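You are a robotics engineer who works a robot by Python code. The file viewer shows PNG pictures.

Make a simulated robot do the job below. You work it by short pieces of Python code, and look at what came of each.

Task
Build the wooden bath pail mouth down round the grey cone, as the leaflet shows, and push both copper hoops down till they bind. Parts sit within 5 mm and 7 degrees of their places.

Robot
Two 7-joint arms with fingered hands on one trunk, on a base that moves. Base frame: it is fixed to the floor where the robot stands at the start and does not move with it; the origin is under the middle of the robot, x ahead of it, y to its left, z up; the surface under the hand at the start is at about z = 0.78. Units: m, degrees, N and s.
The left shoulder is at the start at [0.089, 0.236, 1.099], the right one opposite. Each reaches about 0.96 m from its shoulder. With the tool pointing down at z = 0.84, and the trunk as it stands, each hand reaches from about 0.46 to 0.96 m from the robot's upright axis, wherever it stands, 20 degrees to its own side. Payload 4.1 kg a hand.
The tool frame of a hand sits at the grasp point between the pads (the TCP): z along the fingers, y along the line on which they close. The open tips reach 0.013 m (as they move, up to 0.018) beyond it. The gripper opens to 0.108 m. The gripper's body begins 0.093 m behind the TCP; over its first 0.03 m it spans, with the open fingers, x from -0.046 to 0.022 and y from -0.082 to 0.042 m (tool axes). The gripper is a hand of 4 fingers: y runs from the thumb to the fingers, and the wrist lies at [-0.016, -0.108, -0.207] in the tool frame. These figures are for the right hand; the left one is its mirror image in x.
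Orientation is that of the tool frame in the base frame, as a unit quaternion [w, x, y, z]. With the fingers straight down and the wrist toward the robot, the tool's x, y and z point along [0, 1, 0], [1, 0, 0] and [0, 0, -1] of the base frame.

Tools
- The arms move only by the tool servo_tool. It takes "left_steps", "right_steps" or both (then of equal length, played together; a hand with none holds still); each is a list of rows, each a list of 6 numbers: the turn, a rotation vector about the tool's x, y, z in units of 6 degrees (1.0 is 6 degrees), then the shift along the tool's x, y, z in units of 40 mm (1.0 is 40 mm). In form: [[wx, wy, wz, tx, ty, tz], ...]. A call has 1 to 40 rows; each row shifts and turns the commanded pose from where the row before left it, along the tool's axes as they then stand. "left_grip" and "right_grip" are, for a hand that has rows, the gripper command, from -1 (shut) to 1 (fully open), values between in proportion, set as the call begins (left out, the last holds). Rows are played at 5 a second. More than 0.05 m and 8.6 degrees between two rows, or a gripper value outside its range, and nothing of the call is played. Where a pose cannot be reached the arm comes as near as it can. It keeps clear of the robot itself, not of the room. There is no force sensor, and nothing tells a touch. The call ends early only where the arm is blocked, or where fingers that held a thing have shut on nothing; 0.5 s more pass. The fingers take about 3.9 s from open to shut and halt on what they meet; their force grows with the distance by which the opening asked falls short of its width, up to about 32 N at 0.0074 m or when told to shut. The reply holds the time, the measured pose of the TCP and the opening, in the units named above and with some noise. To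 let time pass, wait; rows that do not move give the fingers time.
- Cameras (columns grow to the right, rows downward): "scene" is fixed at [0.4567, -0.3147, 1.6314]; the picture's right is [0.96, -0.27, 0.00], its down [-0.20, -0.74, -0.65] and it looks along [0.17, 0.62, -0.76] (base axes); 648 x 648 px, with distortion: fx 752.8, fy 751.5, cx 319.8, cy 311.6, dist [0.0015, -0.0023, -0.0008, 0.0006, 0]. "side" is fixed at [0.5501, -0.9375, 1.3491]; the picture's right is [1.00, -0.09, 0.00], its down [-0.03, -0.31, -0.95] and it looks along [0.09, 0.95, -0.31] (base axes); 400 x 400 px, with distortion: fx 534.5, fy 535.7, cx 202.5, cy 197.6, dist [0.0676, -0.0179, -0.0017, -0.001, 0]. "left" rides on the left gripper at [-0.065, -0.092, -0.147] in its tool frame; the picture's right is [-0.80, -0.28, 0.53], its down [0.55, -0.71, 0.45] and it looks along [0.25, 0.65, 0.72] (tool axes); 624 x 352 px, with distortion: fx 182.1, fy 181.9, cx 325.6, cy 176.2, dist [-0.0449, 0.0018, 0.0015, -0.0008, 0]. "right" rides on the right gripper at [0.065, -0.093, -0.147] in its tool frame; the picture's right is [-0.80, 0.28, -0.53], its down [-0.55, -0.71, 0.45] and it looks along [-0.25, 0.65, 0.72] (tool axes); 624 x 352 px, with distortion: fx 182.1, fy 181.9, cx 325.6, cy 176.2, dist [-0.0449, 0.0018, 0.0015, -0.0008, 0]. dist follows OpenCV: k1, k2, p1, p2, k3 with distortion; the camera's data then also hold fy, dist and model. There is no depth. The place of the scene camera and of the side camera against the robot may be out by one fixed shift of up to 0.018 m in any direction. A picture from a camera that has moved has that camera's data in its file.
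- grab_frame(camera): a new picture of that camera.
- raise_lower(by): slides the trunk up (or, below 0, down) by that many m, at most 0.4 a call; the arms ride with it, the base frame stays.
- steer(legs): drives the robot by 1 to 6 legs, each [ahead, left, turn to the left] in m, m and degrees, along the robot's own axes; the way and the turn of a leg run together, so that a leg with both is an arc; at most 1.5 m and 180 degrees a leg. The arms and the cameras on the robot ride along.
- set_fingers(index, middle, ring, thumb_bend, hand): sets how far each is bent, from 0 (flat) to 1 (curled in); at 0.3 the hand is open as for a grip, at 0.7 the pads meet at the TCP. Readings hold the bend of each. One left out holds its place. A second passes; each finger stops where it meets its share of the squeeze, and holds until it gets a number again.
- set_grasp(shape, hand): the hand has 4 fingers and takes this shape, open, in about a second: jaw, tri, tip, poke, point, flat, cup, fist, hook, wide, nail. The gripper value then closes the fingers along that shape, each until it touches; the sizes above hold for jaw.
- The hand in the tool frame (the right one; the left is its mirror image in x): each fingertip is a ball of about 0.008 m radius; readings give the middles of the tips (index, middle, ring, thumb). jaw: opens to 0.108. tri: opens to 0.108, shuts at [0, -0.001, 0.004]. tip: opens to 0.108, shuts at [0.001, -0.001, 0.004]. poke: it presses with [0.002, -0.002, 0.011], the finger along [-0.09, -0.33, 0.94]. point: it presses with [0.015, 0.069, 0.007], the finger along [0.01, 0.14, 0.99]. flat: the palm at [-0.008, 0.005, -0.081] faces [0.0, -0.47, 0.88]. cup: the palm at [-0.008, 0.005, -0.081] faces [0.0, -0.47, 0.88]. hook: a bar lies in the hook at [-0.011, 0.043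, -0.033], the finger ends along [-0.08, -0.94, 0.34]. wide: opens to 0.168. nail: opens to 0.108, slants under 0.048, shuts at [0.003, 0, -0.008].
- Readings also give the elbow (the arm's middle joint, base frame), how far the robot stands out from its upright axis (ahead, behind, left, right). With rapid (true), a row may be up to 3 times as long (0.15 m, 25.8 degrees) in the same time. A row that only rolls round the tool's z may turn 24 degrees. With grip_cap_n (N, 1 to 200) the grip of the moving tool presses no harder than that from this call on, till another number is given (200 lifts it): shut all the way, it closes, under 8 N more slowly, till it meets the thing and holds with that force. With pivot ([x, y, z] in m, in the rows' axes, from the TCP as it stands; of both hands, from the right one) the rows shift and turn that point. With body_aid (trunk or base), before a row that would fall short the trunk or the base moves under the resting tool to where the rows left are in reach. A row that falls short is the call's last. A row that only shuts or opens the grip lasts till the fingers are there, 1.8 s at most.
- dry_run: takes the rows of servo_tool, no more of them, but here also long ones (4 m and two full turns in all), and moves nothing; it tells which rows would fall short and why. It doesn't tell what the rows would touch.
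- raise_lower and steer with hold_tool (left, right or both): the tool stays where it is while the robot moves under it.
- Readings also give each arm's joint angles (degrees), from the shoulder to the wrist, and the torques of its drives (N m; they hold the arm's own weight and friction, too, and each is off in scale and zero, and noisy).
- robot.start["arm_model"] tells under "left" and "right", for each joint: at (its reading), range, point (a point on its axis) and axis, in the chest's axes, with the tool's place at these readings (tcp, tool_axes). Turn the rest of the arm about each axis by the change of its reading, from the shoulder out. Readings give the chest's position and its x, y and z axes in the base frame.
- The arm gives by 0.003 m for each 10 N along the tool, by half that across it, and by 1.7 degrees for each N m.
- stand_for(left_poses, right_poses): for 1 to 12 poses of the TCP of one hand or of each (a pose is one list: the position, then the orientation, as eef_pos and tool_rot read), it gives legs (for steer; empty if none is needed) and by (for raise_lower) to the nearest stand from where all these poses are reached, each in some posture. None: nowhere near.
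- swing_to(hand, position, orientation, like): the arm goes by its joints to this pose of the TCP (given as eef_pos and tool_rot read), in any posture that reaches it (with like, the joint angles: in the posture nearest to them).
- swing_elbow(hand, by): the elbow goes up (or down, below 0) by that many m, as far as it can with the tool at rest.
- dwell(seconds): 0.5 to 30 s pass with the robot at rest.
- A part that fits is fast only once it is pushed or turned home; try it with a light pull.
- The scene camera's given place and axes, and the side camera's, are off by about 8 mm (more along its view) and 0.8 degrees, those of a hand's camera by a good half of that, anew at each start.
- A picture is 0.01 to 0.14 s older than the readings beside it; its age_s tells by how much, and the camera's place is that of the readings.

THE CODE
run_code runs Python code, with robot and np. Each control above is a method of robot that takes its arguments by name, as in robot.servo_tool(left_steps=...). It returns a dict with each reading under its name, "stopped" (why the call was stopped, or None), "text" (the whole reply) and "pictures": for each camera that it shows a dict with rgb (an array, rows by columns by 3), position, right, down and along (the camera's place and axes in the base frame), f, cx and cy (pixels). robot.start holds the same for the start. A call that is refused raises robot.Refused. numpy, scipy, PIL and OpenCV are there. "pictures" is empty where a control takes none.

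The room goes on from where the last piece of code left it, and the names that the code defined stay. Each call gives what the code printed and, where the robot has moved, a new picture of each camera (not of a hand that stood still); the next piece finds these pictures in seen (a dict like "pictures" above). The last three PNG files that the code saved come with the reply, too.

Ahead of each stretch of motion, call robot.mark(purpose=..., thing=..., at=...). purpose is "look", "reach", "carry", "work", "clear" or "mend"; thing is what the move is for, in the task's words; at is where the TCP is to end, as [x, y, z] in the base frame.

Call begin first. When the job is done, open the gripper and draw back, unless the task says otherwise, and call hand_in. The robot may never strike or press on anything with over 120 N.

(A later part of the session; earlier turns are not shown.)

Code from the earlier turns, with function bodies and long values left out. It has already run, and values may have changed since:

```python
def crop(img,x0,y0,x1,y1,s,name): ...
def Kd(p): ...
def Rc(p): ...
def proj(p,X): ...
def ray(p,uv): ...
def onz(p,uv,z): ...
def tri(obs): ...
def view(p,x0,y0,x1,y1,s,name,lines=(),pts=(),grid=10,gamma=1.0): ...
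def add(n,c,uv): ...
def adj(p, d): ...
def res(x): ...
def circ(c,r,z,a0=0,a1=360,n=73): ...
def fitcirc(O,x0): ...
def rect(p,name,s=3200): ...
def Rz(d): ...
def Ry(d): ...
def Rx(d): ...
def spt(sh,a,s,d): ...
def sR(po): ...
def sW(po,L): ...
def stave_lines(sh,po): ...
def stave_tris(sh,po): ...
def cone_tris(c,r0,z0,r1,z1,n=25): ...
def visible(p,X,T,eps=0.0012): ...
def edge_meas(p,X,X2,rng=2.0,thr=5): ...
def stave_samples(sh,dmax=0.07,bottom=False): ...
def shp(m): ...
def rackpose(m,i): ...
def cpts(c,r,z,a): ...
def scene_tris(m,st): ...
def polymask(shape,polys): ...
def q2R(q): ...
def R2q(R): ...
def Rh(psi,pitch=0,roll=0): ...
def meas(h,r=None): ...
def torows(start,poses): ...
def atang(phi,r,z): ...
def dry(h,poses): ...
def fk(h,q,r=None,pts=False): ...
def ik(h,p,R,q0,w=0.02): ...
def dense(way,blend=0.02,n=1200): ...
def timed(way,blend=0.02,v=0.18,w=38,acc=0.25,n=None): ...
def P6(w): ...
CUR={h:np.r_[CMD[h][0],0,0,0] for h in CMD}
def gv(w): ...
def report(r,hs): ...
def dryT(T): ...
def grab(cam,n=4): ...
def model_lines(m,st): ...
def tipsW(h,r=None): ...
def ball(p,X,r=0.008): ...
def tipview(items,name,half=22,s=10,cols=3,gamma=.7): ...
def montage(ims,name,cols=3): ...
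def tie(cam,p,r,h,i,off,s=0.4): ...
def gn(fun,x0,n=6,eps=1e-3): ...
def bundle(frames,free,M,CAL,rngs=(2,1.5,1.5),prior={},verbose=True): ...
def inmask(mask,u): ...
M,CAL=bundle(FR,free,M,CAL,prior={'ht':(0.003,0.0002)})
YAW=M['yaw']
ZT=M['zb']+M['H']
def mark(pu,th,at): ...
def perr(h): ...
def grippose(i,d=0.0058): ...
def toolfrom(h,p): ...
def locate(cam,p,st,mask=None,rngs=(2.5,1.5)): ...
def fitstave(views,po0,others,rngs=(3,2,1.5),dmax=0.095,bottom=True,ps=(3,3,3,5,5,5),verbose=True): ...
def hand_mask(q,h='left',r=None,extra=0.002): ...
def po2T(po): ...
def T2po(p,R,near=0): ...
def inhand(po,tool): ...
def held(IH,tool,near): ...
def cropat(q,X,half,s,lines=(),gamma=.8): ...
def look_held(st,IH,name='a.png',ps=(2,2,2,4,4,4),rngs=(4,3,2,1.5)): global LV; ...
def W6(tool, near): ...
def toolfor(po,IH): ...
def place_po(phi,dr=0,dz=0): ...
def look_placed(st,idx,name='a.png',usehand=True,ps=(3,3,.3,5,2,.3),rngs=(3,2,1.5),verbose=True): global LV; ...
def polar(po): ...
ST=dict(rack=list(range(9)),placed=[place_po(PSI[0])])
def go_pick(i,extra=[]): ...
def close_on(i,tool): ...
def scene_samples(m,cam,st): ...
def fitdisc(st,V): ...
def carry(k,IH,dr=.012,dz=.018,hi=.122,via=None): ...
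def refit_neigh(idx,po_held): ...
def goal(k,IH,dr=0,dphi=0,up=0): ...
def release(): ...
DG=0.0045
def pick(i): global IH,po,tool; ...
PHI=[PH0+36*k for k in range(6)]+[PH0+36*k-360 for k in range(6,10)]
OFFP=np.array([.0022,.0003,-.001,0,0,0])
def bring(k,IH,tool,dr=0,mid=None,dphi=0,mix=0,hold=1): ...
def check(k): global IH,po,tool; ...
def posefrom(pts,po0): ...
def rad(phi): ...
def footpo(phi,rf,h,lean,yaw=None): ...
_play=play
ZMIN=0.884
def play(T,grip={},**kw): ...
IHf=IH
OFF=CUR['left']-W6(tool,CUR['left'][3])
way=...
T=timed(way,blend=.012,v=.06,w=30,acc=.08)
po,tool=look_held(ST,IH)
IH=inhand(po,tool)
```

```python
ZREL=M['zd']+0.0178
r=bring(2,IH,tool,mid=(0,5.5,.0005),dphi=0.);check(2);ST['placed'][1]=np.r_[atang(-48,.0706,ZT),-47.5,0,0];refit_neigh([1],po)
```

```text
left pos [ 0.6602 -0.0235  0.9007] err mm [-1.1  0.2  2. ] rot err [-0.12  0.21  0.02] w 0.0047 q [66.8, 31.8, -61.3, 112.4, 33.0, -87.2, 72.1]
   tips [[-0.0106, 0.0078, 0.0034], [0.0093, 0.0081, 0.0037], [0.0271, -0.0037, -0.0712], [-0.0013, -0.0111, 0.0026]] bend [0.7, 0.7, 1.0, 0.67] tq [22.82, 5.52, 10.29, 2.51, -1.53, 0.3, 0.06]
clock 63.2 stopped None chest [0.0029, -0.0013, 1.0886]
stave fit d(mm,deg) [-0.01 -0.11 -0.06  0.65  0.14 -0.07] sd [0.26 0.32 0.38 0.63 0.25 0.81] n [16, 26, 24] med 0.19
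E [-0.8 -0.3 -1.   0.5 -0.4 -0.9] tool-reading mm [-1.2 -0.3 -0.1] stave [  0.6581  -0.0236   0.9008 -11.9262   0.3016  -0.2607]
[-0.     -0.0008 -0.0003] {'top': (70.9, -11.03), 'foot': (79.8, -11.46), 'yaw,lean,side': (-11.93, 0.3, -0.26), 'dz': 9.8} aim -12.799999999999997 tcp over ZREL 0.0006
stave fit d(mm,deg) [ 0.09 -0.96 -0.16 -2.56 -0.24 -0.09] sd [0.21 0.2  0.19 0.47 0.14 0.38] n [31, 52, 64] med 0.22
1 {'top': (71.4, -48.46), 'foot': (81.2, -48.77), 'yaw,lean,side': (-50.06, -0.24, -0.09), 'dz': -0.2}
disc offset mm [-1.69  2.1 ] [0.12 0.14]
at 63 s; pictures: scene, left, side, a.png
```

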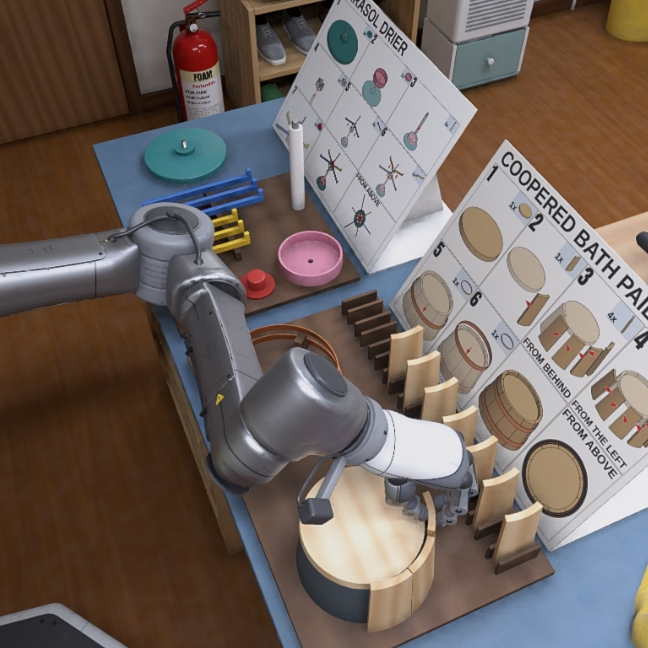

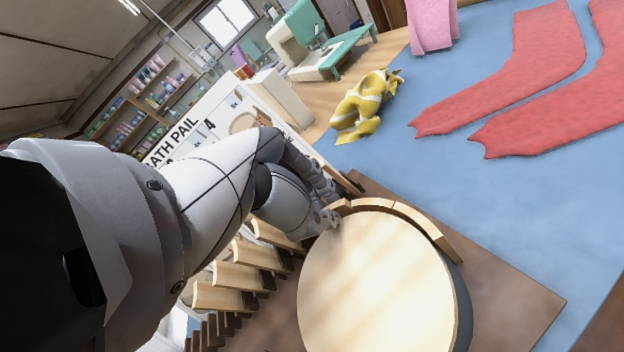

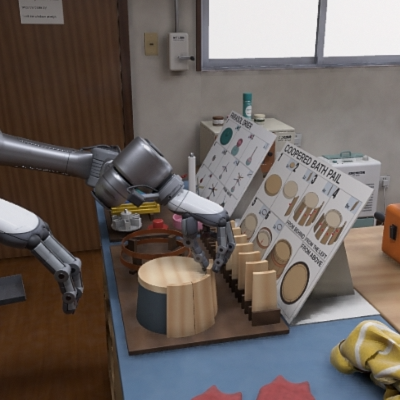

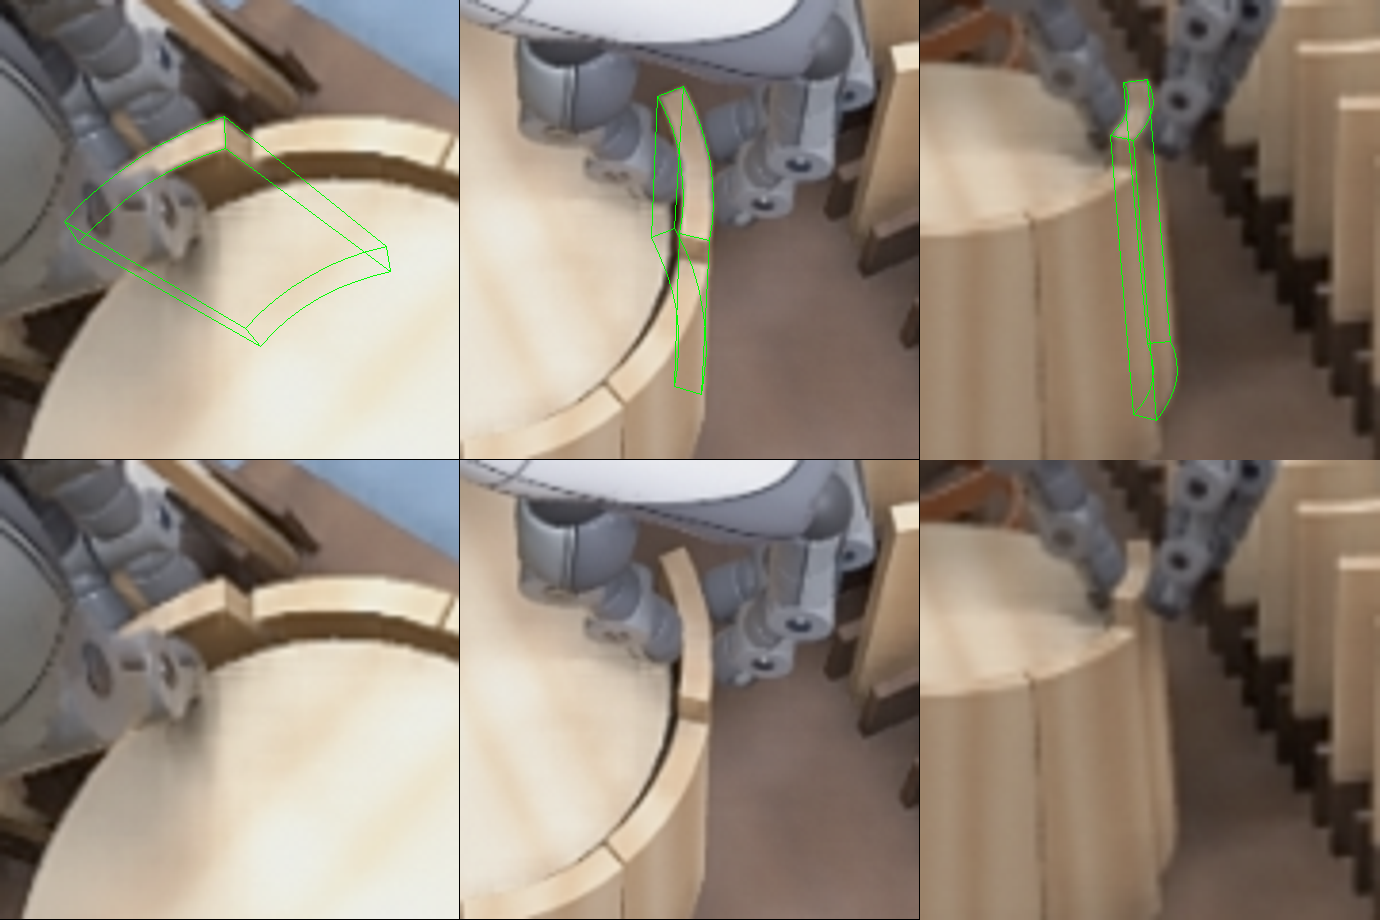

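```python
def nudge(phi,dt,dr=0,dz=0):
    e=CUR['left']+np.r_[rad(phi+90)*dt+rad(phi)*dr+[0,0,dz],np.degrees(dt/.072),0,0];return play({'left':[(CUR['left']+e)/2,e]})
r=nudge(PHI[2],-.0017,.0004,-.0003);check(2)
```

```text
left pos [ 0.6591 -0.0262  0.9   ] err mm [-2.2 -0.7  1.6] rot err [ 0.22 -0.34  0.26] w 0.0047 q [66.9, 31.8, -61.5, 112.4, 32.8, -86.4, 71.2]
   tips [[-0.0106, 0.0078, 0.0034], [0.0093, 0.0081, 0.0037], [0.0271, -0.0037, -0.0712], [-0.0013, -0.0111, 0.0026]] bend [0.7, 0.7, 1.0, 0.67] tq [22.72, 5.81, 10.35, 2.53, -1.53, 0.35, 0.1]
clock 64.1 stopped None chest [0.0029, -0.0013, 1.0886]
stave fit d(mm,deg) [-0.14  0.01 -0.17  0.48  0.15 -0.3 ] sd [0.28 0.34 0.4  0.64 0.25 0.79] n [15, 24, 26] med 0.17
E [-1.   0.5 -1.1  0.7 -0.3 -0.8] tool-reading mm [ 0.2 -0.1  0.8] stave [  0.6583  -0.0261   0.9009 -12.6099   0.0922  -0.3111]
[-0.     -0.001  -0.0002] {'top': (71.6, -12.98), 'foot': (80.9, -13.32), 'yaw,lean,side': (-12.61, 0.09, -0.31), 'dz': 9.8} aim -12.799999999999997 tcp over ZREL 0.0004
at 64 s; pictures: scene, side, a.png
```

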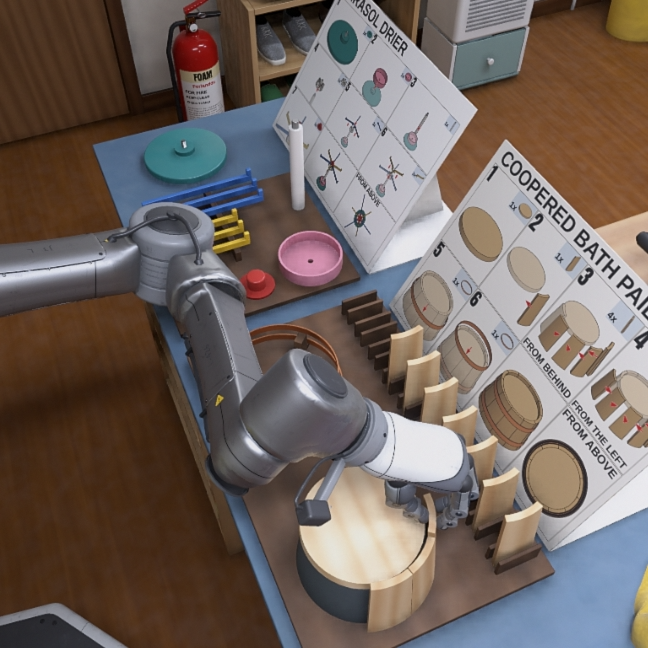

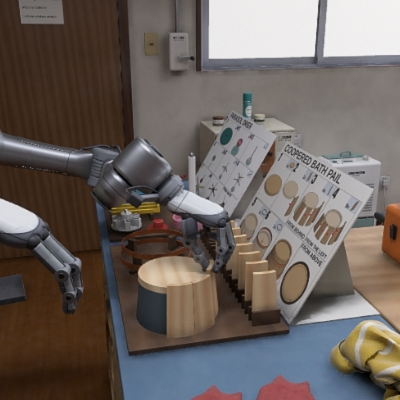

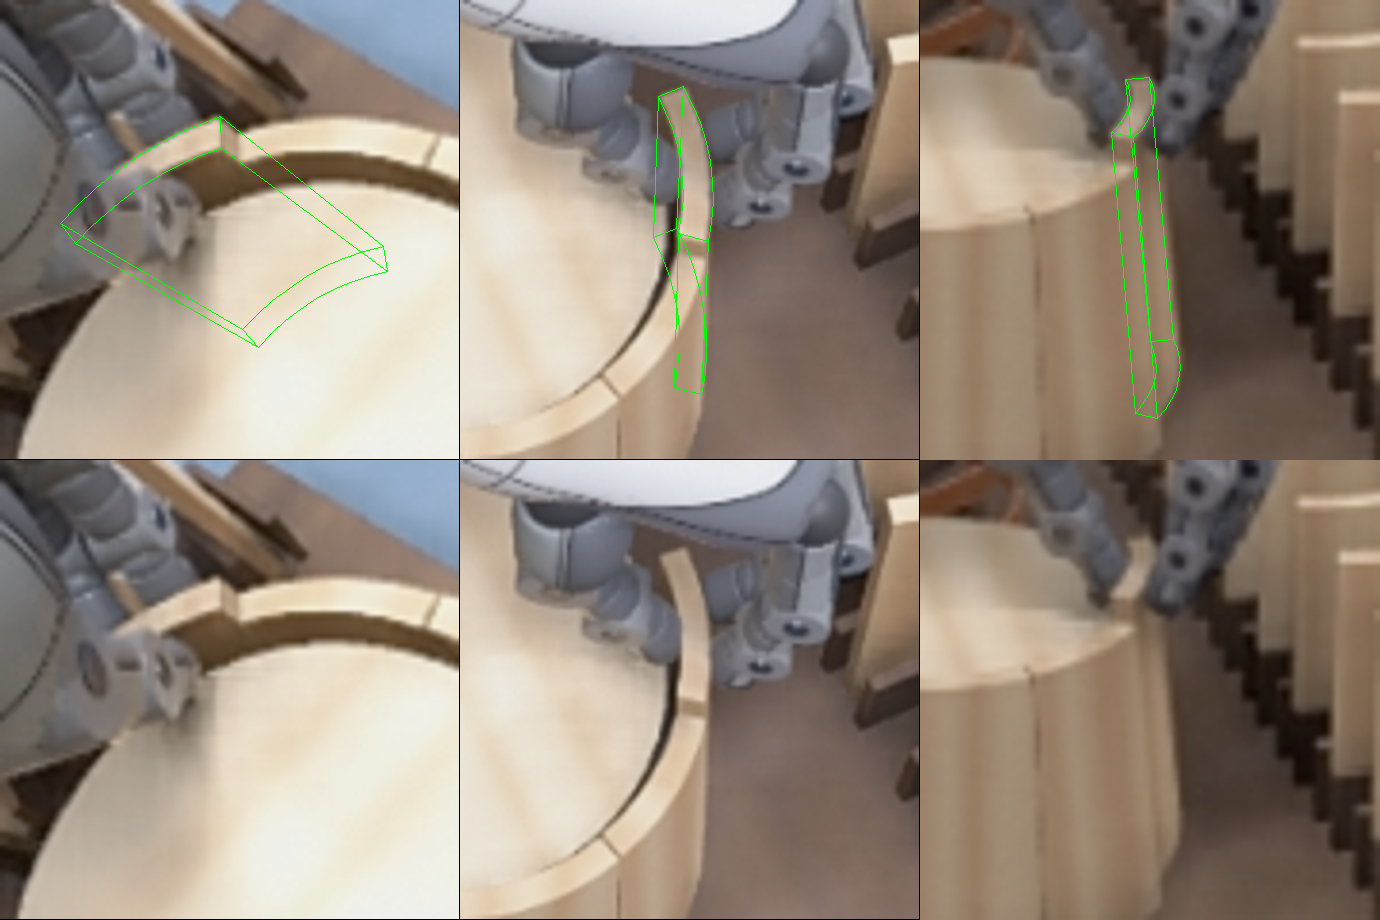

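```python
def pick(i):
    global IH,tool,po
    go_pick(i);tool=look_placed(ST,list(range(max(0,len(ST['placed'])-3),len(ST['placed']))),name='b.png',usehand=True,rngs=(2.5,2,1.5))
    fitdisc(ST,[(LV['scene'],hand_mask(LV['scene'])),(LV['side'],hand_mask(LV['side']))])
    view(LV['scene'],280,440,450,640,5,'c.png',grid=0)
    d=grippose(i,DG)[:3]-(tool[0]+meas('left')[0])/2;print('grip corr mm',(d*1e3).round(1));assert np.abs(d).max()<.004
    d[2]=min(0,d[2]) if d[2]<.002 else d[2]-.002
    g=CUR['left']+np.r_[d*.7,0,0,0];r=play({'left':[g]*4},{'left':-1});ST['rack'].remove(i)
    assert 0.002<r['left_width']<0.008
    IH=inhand(rackpose(M,i),P6(grippose(i,DG)));IH=(IH[0]+[-.0005,-.0018,0],IH[1])
    po,tool=look_held(ST,IH);print('in hand',inhand(po,tool)[0],'tcp-top',meas('left')[0][2]-ZT)
r=release();ST['placed'].append(place_po(PHI[2]))
tool=look_placed(ST,[2])
if abs(ST['placed'][2][4])<2 and np.linalg.norm(ST['placed'][2][:3]-place_po(PHI[2])[:3])<.003: pick(6)
```

```text
left pos [ 0.6586 -0.0264  0.9216] err mm [-2.7 -0.9  1.2] rot err [ 0.15 -0.25  0.25] w 0.0184 q [68.5, 32.0, -59.8, 112.9, 35.1, -88.0, 70.7]
   tips [[-0.0109, 0.0169, 0.0045], [0.0083, 0.0168, 0.0043], [0.0271, -0.0075, -0.0598], [-0.0001, -0.0172, 0.0036]] bend [0.63, 0.63, 0.95, 0.63] tq [23.31, 5.92, 10.37, 2.39, -1.46, 0.24, 0.08]
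clock 66.7 stopped None chest [0.0029, -0.0015, 1.0886]
stave fit d(mm,deg) [-0.83 -0.34  0.08 -0.31 -0.13  0.01] sd [0.17 0.42 0.23 0.68 0.31 0.29] n [23, 38, 16] med 0.11
0 {'top': (71.8, -84.95), 'foot': (81.4, -84.95), 'yaw,lean,side': (-84.41, -0.12, -0.05), 'dz': -0.1}
1 {'top': (71.4, -48.46), 'foot': (81.2, -48.77), 'yaw,lean,side': (-50.06, -0.24, -0.09), 'dz': -0.2}
2 {'top': (70.6, -13.21), 'foot': (80.2, -13.19), 'yaw,lean,side': (-13.11, -0.13, 0.01), 'dz': 0.1}
14 every row is in reach
left pos [0.7169 0.2203 0.8894] err mm [-3.4  0.8  0.3] rot err [0.13 0.31 0.28] w 0.0221 q [62.0, 52.1, -40.5, 79.1, 108.9, -75.0, -48.9]
   tips [[-0.01, 0.0189, 0.004], [0.0091, 0.019, 0.0046], [0.0271, -0.0075, -0.0598], [0.0011, -0.0195, 0.0028]] bend [0.62, 0.62, 0.95, 0.62] tq [24.55, 11.55, 9.8, 2.74, -0.2, 0.57, 0.13]
clock 69.9 stopped None chest [0.0036, -0.0009, 1.0879]
stave fit d(mm,deg) [-0.24 -0.09  0.02 -0.18 -0.03  0.05] sd [0.2  0.18 0.17 0.52 0.16 0.2 ] n [76, 61, 31] med 0.2
stave fit d(mm,deg) [-0.11 -1.78  0.02 -2.16 -0.17  0.07] sd [0.24 0.24 0.18 0.39 0.14 0.25] n [64, 62, 27] med 0.15
stave fit d(mm,deg) [ 0.02 -0.08 -0.02 -0.19 -0.2   0.03] sd [0.15 0.38 0.22 0.53 0.24 0.29] n [32, 37, 54] med 0.12
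0 {'top': (71.9, -85.15), 'foot': (81.3, -85.02), 'yaw,lean,side': (-84.59, -0.03, 0.05), 'dz': 0.0}
1 {'top': (72.6, -49.46), 'foot': (82.3, -49.7), 'yaw,lean,side': (-52.22, -0.17, 0.07), 'dz': 0.0}
2 {'top': (70.6, -13.27), 'foot': (80.4, -13.24), 'yaw,lean,side': (-13.3, -0.2, 0.03), 'dz': -0.0}
disc offset mm [-1.68  1.9 ] [0.09 0.1 ]
grip corr mm [ 0.7 -2.4  0.5]
left pos [0.7191 0.2193 0.8895] err mm [-1.7  1.4  0.4] rot err [0.13 0.31 0.28] w 0.0042 q [62.1, 51.9, -40.6, 79.2, 108.7, -74.9, -48.7]
   tips [[-0.0089, 0.008, 0.0034], [0.0103, 0.0083, 0.0042], [0.0275, -0.0077, -0.0625], [-0.001, -0.011, 0.0035]] bend [0.7, 0.7, 0.97, 0.67] tq [24.59, 11.76, 10.1, 2.67, -0.07, 0.49, 0.07]
clock 71.3 stopped None chest [0.0036, -0.0008, 1.0879]
stave fit d(mm,deg) [ 0.67  0.34  0.82  0.11 -2.41  0.5 ] sd [0.26 0.38 0.35 1.08 0.43 0.3 ] n [40, 34, 17] med 0.22
E [ 0.8  2.   0.3  0.2 -0.3 -0.3] tool-reading mm [-1.3 -0.8 -0.1] stave [  0.7184   0.2201   0.8911 -81.8917  -2.5559   0.1755]
in hand [ 0.0008 -0.0012 -0.0019] tcp-top -0.001578888505653686
at 71 s; pictures: scene, left, side, b.png, c.png, a.png
```

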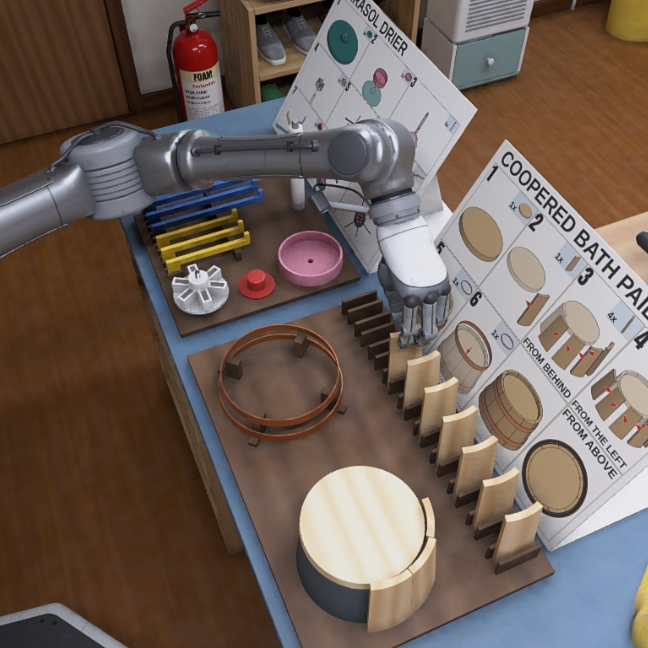

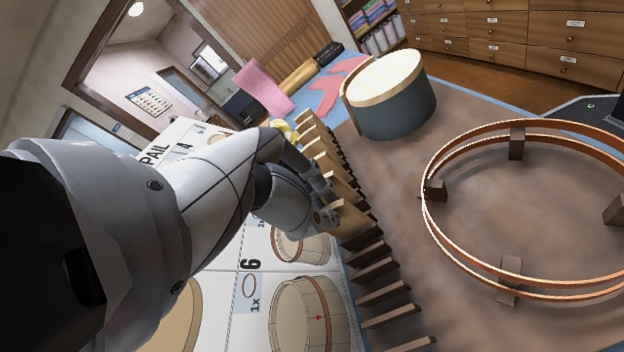

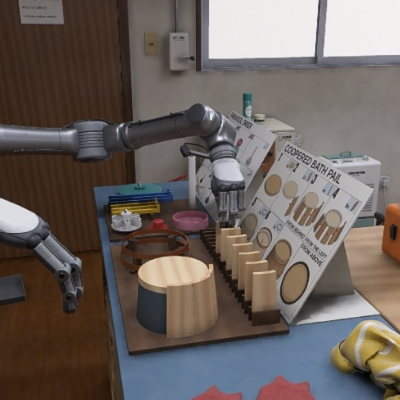

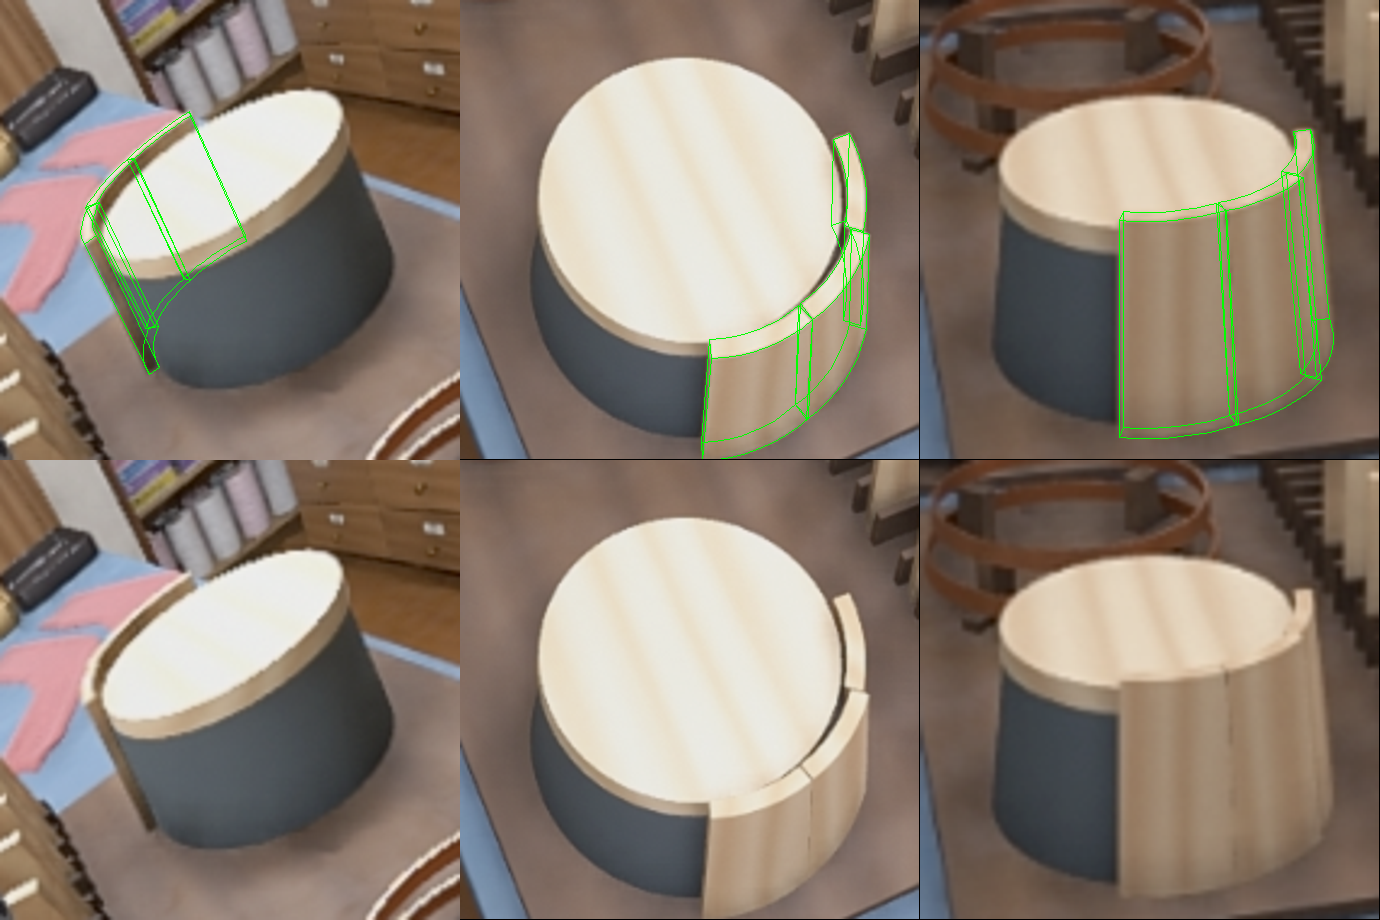

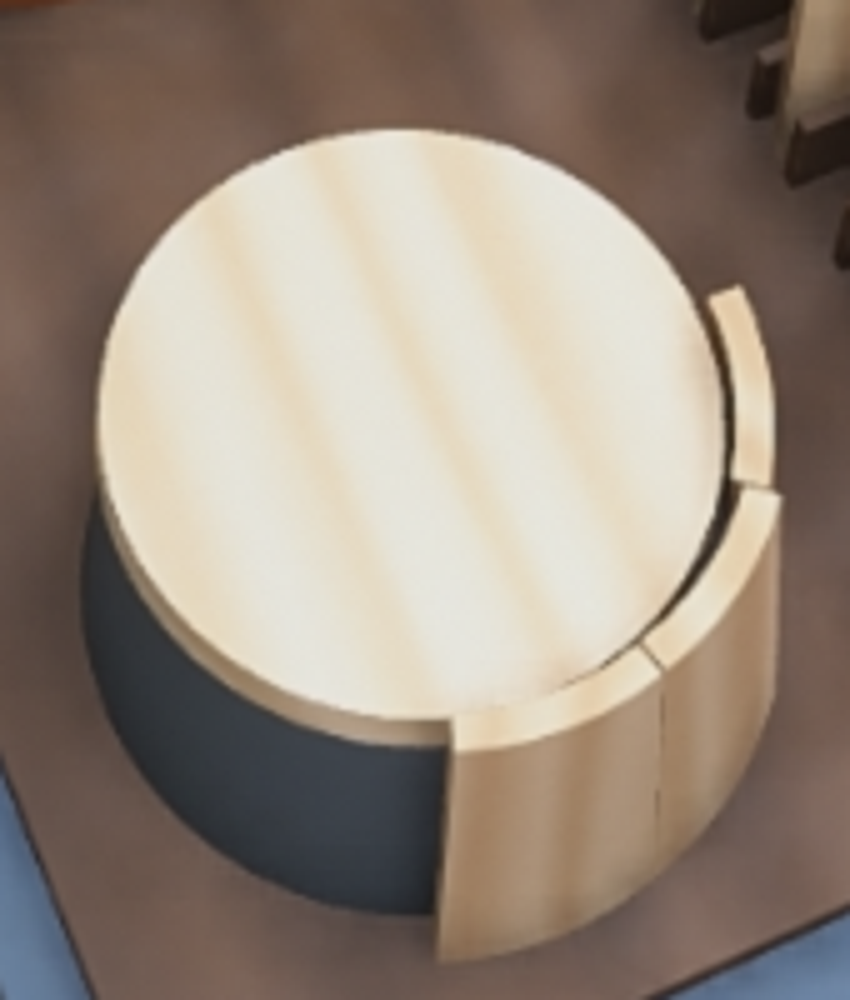

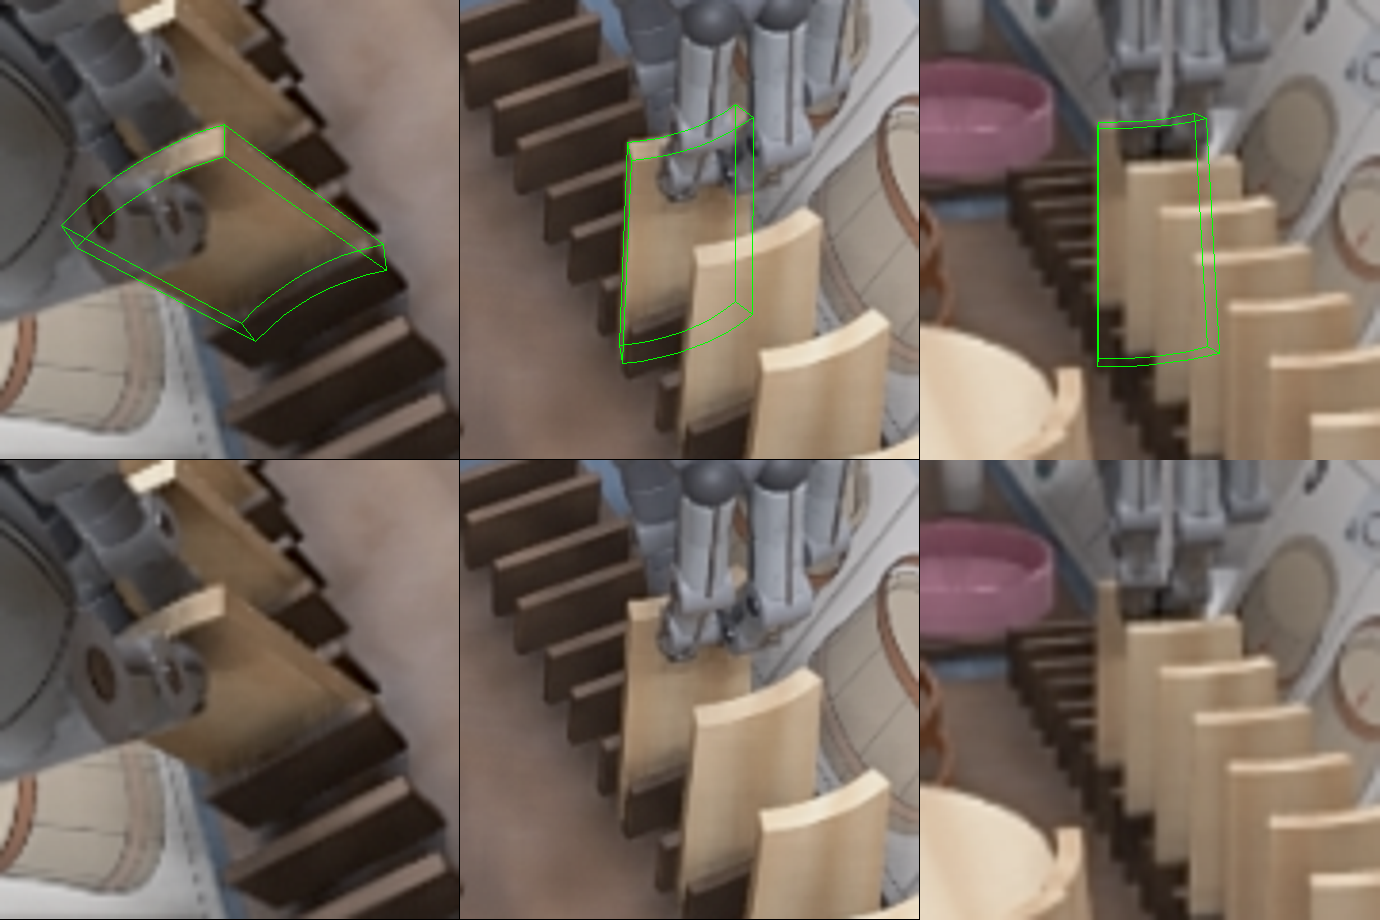

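```python
def rfor(phi): return 0.0722+max(0,float(ST['disc']@rad(phi)[:2]))*.7
def place_po(phi,dr=0,dz=0): return np.r_[atang(phi,rfor(phi)+dr,ZT+dz),phi,0,0]
def set_phi(k,gap=0.0001):
    pv=ST['placed'][k-1];e=sW(pv,spt(shp(M),1,0,.05))[:2]-[M['cx'],M['cy']];a=np.degrees(np.arctan2(e[1],e[0]))
    r_=rfor(a+18)+.0047;sag=.0037;ph=a+np.degrees(np.arctan2(.02335+gap,r_-sag));PHI[k]=PHI[k]+(ph-PHI[k]+180)%360-180;print('aim',k,PHI[k])
def carry(k,IH,dr=.011,dz=.017,dphi=9,hi=.122,via=None,run=True):
    e=toolfor(place_po(PHI[k]+dphi,dr,dz),IH)+OFFP
    top=toolfor(place_po(PHI[k]+dphi*1.3,dr+.008,hi),IH)+OFFP
    u0=CUR['left'].copy();u0[2]=ZT+.045
    up=CUR['left'].copy();up[2]=top[2];up[:3]+=Rz(YAW)@[-.04,0,0]
    T=timed([CUR['left'],u0,up]+(via or [])+[top,e],blend=[.015]+[.03]*(2+len(via or [])));t=dryT({'left':T[:40]});print(len(T),t[:150].split('\n')[0])
    if not run: return T
    assert t.startswith('every')
    mark('carry','stave',goal(k,IH))
    for j in range(0,len(T),40): r=play({'left':T[j:j+40]})
    return r
IHE=(np.array([.0003,-.001,-.0015]),IHf[1]);OFFP=np.array([.0018,.0008,-.0017,0,0,0])
def clearance(T,IH,ignore=0):
    """least distance of the carried stave to staves, hoops and cone"""
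    from scipy.spatial import cKDTree
    sh=shp(M);a,d=np.meshgrid(np.linspace(-1,1,13),np.linspace(0,.1,26));loc=np.concatenate([spt(sh,a,s_,d).reshape(-1,3) for s_ in(-1,1)])
    obs=[sW(p_,loc) for p_ in ST['placed']+[rackpose(M,i) for i in ST['rack']]]+[circ((M['hx'],M['hy']),.08,.838,n=200),circ((M['hx'],M['hy']),.085,.81,n=200)]+[circ((M['cx'],M['cy']),.0755-.09*z,M['zb']+z,n=150) for z in np.linspace(0,.091,20)]
    kd=cKDTree(np.concatenate(obs));T=np.r_[[CUR['left']],T]
    return np.array([min(kd.query(sW(held(IH,P6(T[i]+(T[i+1]-T[i])*f),0),loc))[0].min() for f in(.25,.5,.75,1)) for i in range(len(T)-1)]).round(3)
set_phi(3)
# no need to go over the top: leave the rack sideways and come along the free lane
def carry_low(k,IH,via,dr=.011,dz=.017,dphi=9,run=True,blend=.03):
    e=toolfor(place_po(PHI[k]+dphi,dr,dz),IH)+OFFP
    u0=CUR['left'].copy();u0[2]=ZT+.05
    T=timed([CUR['left'],u0]+via+[e],blend=[.018]+[blend]*len(via));t=dryT({'left':T[:40]});print(len(T),t[:150].split('\n')[0]);cl=clearance(T,IH);print(cl)
    if not run: return T
    assert t.startswith('every') and cl.min()>.009
    mark('carry','stave',goal(k,IH))
    for j in range(0,len(T),40): r=play({'left':T[j:j+40]})
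    return r
v1=CUR['left']+np.r_[Rz(YAW)@[-.068,-.008,.066],0,0,0]
v2=toolfor(place_po(PHI[3]+22,.045,.05),IHE)+OFFP;v2[3]=PHI[3]
T=carry_low(3,IHE,[v1,v2],run=False);print(v1,v2)
```

```text
aim 3 22.54609838694961
22 every row is in reach
[0.035 0.033 0.031 0.024 0.023 0.023 0.019 0.017 0.016 0.015 0.015 0.017 0.021 0.026 0.025 0.025 0.027 0.026 0.026 0.025 0.018 0.015]
[  0.6545   0.2007   0.9551 -82.141   -9.       0.    ] [ 0.675   0.0737  0.938  22.5461 -8.0382 -0.043 ]
at 71 s; pictures: scene, side
```

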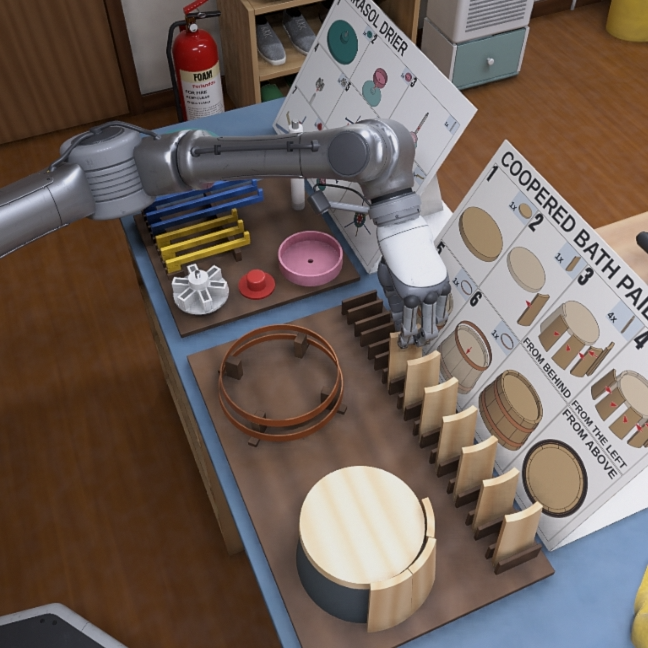

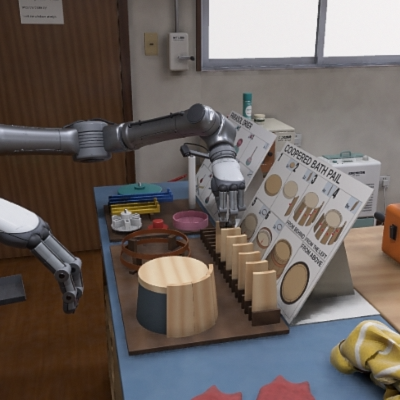

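```python
v1[3]+=12;v1[2]+=.006
r=carry_low(3,IHE,[v1,v2])
po,tool=look_held(ST,IHE);IH=inhand(po,tool);print(IH[0],polar(po),PHI[3]+9)
```

```text
21 every row is in reach
[0.035 0.033 0.031 0.024 0.024 0.027 0.024 0.02  0.018 0.017 0.017 0.019 0.023 0.026 0.026 0.027 0.026 0.026 0.025 0.018 0.015]
left pos [0.6611 0.0339 0.9056] err mm [-1.3 -0.7  0.6] rot err [ 0.31 -0.01 -0.  ] w 0.0035 q [79.6, 31.7, -74.1, 109.2, 43.9, -111.5, 115.3]
   tips [[-0.0097, 0.0075, 0.004], [0.0107, 0.0072, 0.0039], [0.0277, -0.0044, -0.0711], [-0.001, -0.011, 0.0035]] bend [0.7, 0.7, 1.0, 0.67] tq [23.26, 7.01, 10.57, 0.92, -1.47, -0.37, 0.06]
clock 76.0 stopped None chest [0.0034, -0.0015, 1.0877]
stave fit d(mm,deg) [-0.24  0.38  0.35 -0.95  1.26  0.8 ] sd [0.5  0.56 0.86 1.03 0.84 0.72] n [27, 17, 14] med 0.13
E [-0.6  1.7  0.2  0.5 -0.1 -0.5] tool-reading mm [-0.3 -0.   0.4] stave [ 0.6594  0.0339  0.9077 30.6432  1.2361  0.9561]
[ 0.0008 -0.001  -0.0018] {'top': (83.4, 31.81), 'foot': (90.6, 32.77), 'yaw,lean,side': (30.64, 1.24, 0.96), 'dz': 16.6} 31.54609838694961
at 76 s; pictures: scene, left, side, a.png
```

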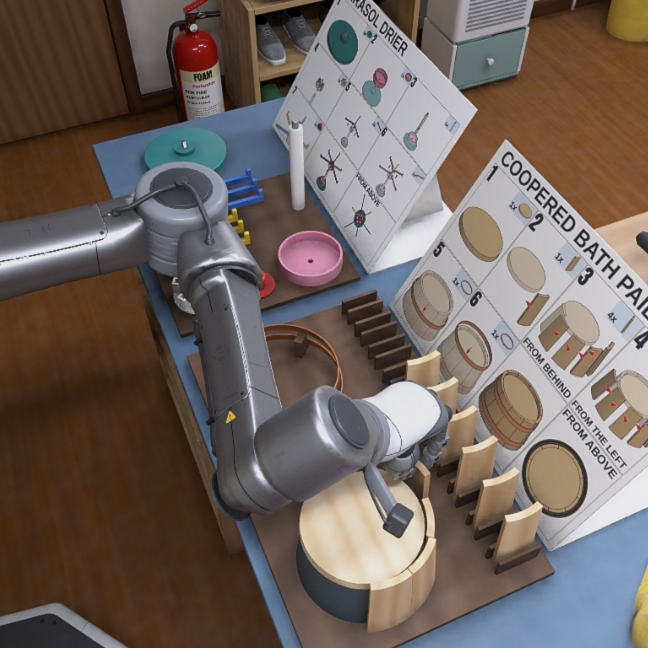

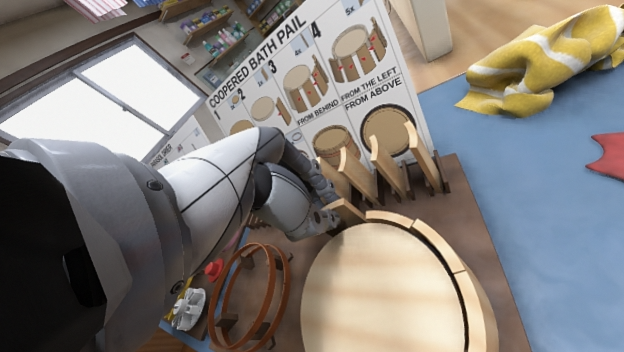

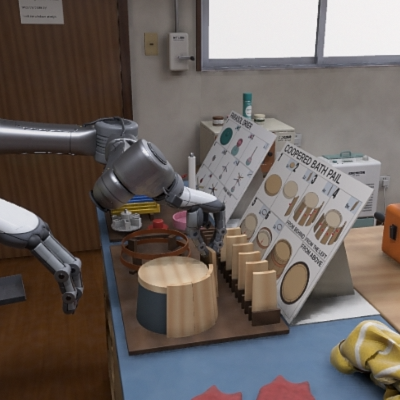

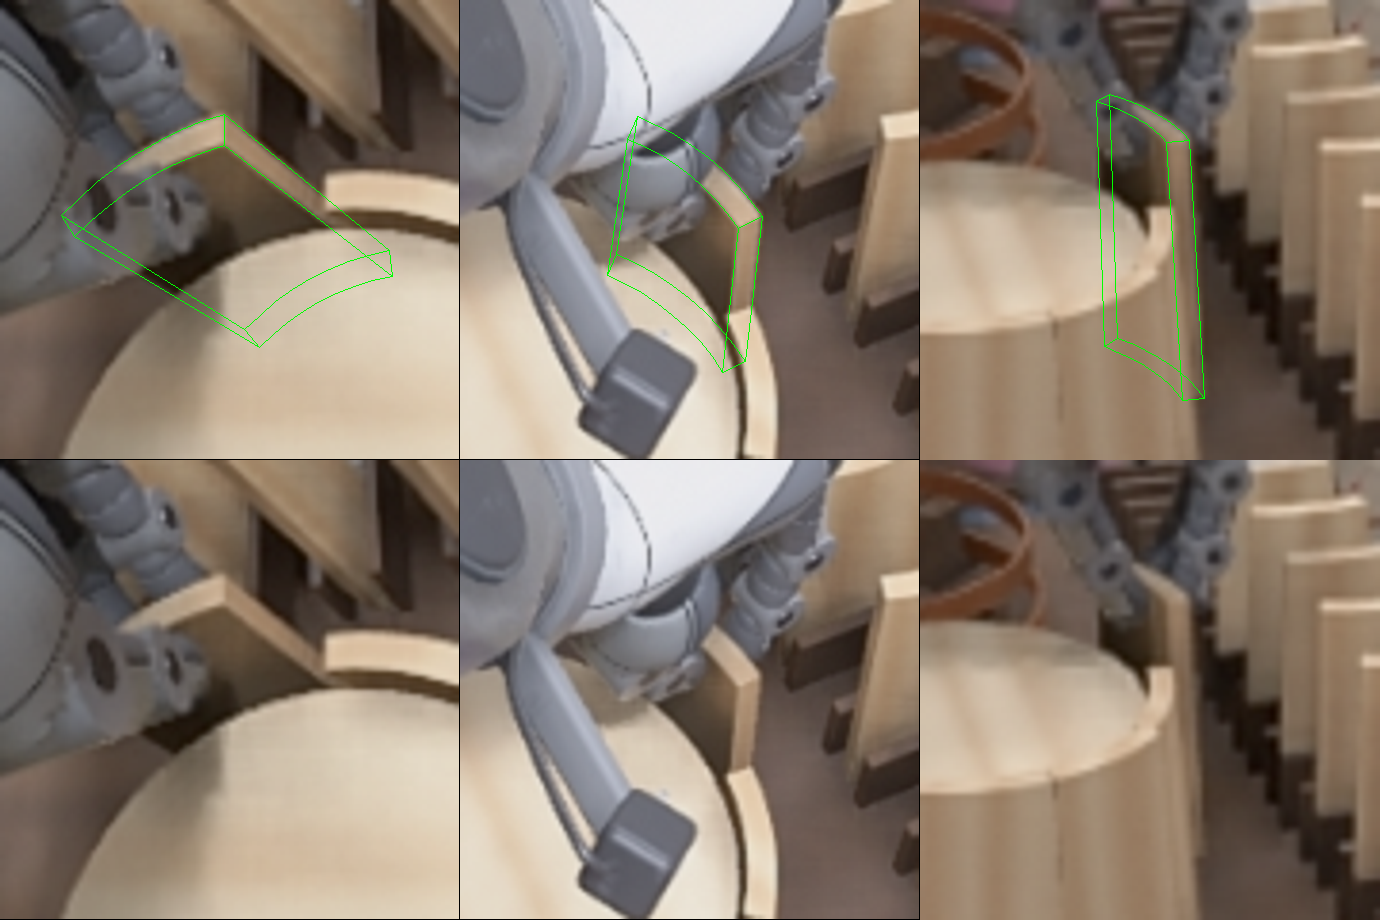

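```python
po,tool=look_held(ST,IHE,ps=(1,1,1,1,.9,.5));IH=inhand(po,tool);print(polar(po))
def check(k):
    global po,tool,IH
    po,tool=look_held(ST,IH,ps=(.7,.7,.7,.7,.6,.4),rngs=(3,2,1.5));print(inhand(po,tool)[0],polar(po),'aim',round(PHI[k],2),round(rfor(PHI[k])*1e3,1),'tcp over ZREL',((tool[0][2]+meas('left')[0][2])/2-ZREL).round(4))
r=bring(3,IH,tool,mid=(0.0005,6.5,.002),dphi=0.7,hold=0);check(3)
```

```text
stave fit d(mm,deg) [-0.55  0.4   0.42 -0.47  1.03  0.38] sd [0.36 0.41 0.61 0.73 0.55 0.4 ] n [27, 17, 14] med 0.13
E [-0.6  1.7  0.2  0.5 -0.1 -0.5] tool-reading mm [-0.3 -0.   0.4] stave [ 0.6591  0.0339  0.9077 31.1216  1.0064  0.5303]
{'top': (83.1, 31.93), 'foot': (90.8, 32.45), 'yaw,lean,side': (31.12, 1.01, 0.53), 'dz': 16.7}
left pos [0.6566 0.0186 0.9013] err mm [-1.6 -0.3  2. ] rot err [0.03 0.23 0.17] w 0.0035 q [84.2, 34.2, -81.2, 112.5, 44.9, -102.6, 116.0]
   tips [[-0.0097, 0.0075, 0.004], [0.0095, 0.0074, 0.0036], [0.0277, -0.0044, -0.0711], [-0.001, -0.011, 0.0035]] bend [0.7, 0.7, 1.0, 0.67] tq [23.1, 7.31, 10.28, 0.49, -1.56, -0.37, 0.1]
clock 78.1 stopped None chest [0.0034, -0.0014, 1.0879]
stave fit d(mm,deg) [ 0.21 -0.06 -0.12  0.06  0.04  0.04] sd [0.35 0.36 0.48 0.64 0.59 0.39] n [18, 8, 2] med 0.19
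E [ 2.4  2.   0.2  0.5 -0.8 -0.5] tool-reading mm [-1.6 -0.2 -0.3] stave [ 0.6535  0.0186  0.9026 23.3681  0.202  -0.0847]
[ 0.0008 -0.0011 -0.0018] {'top': (71.0, 23.81), 'foot': (80.0, 23.65), 'yaw,lean,side': (23.37, 0.2, -0.08), 'dz': 11.5} aim 22.55 72.2 tcp over ZREL 0.0011
at 78 s; pictures: scene, left, side, a.png
```

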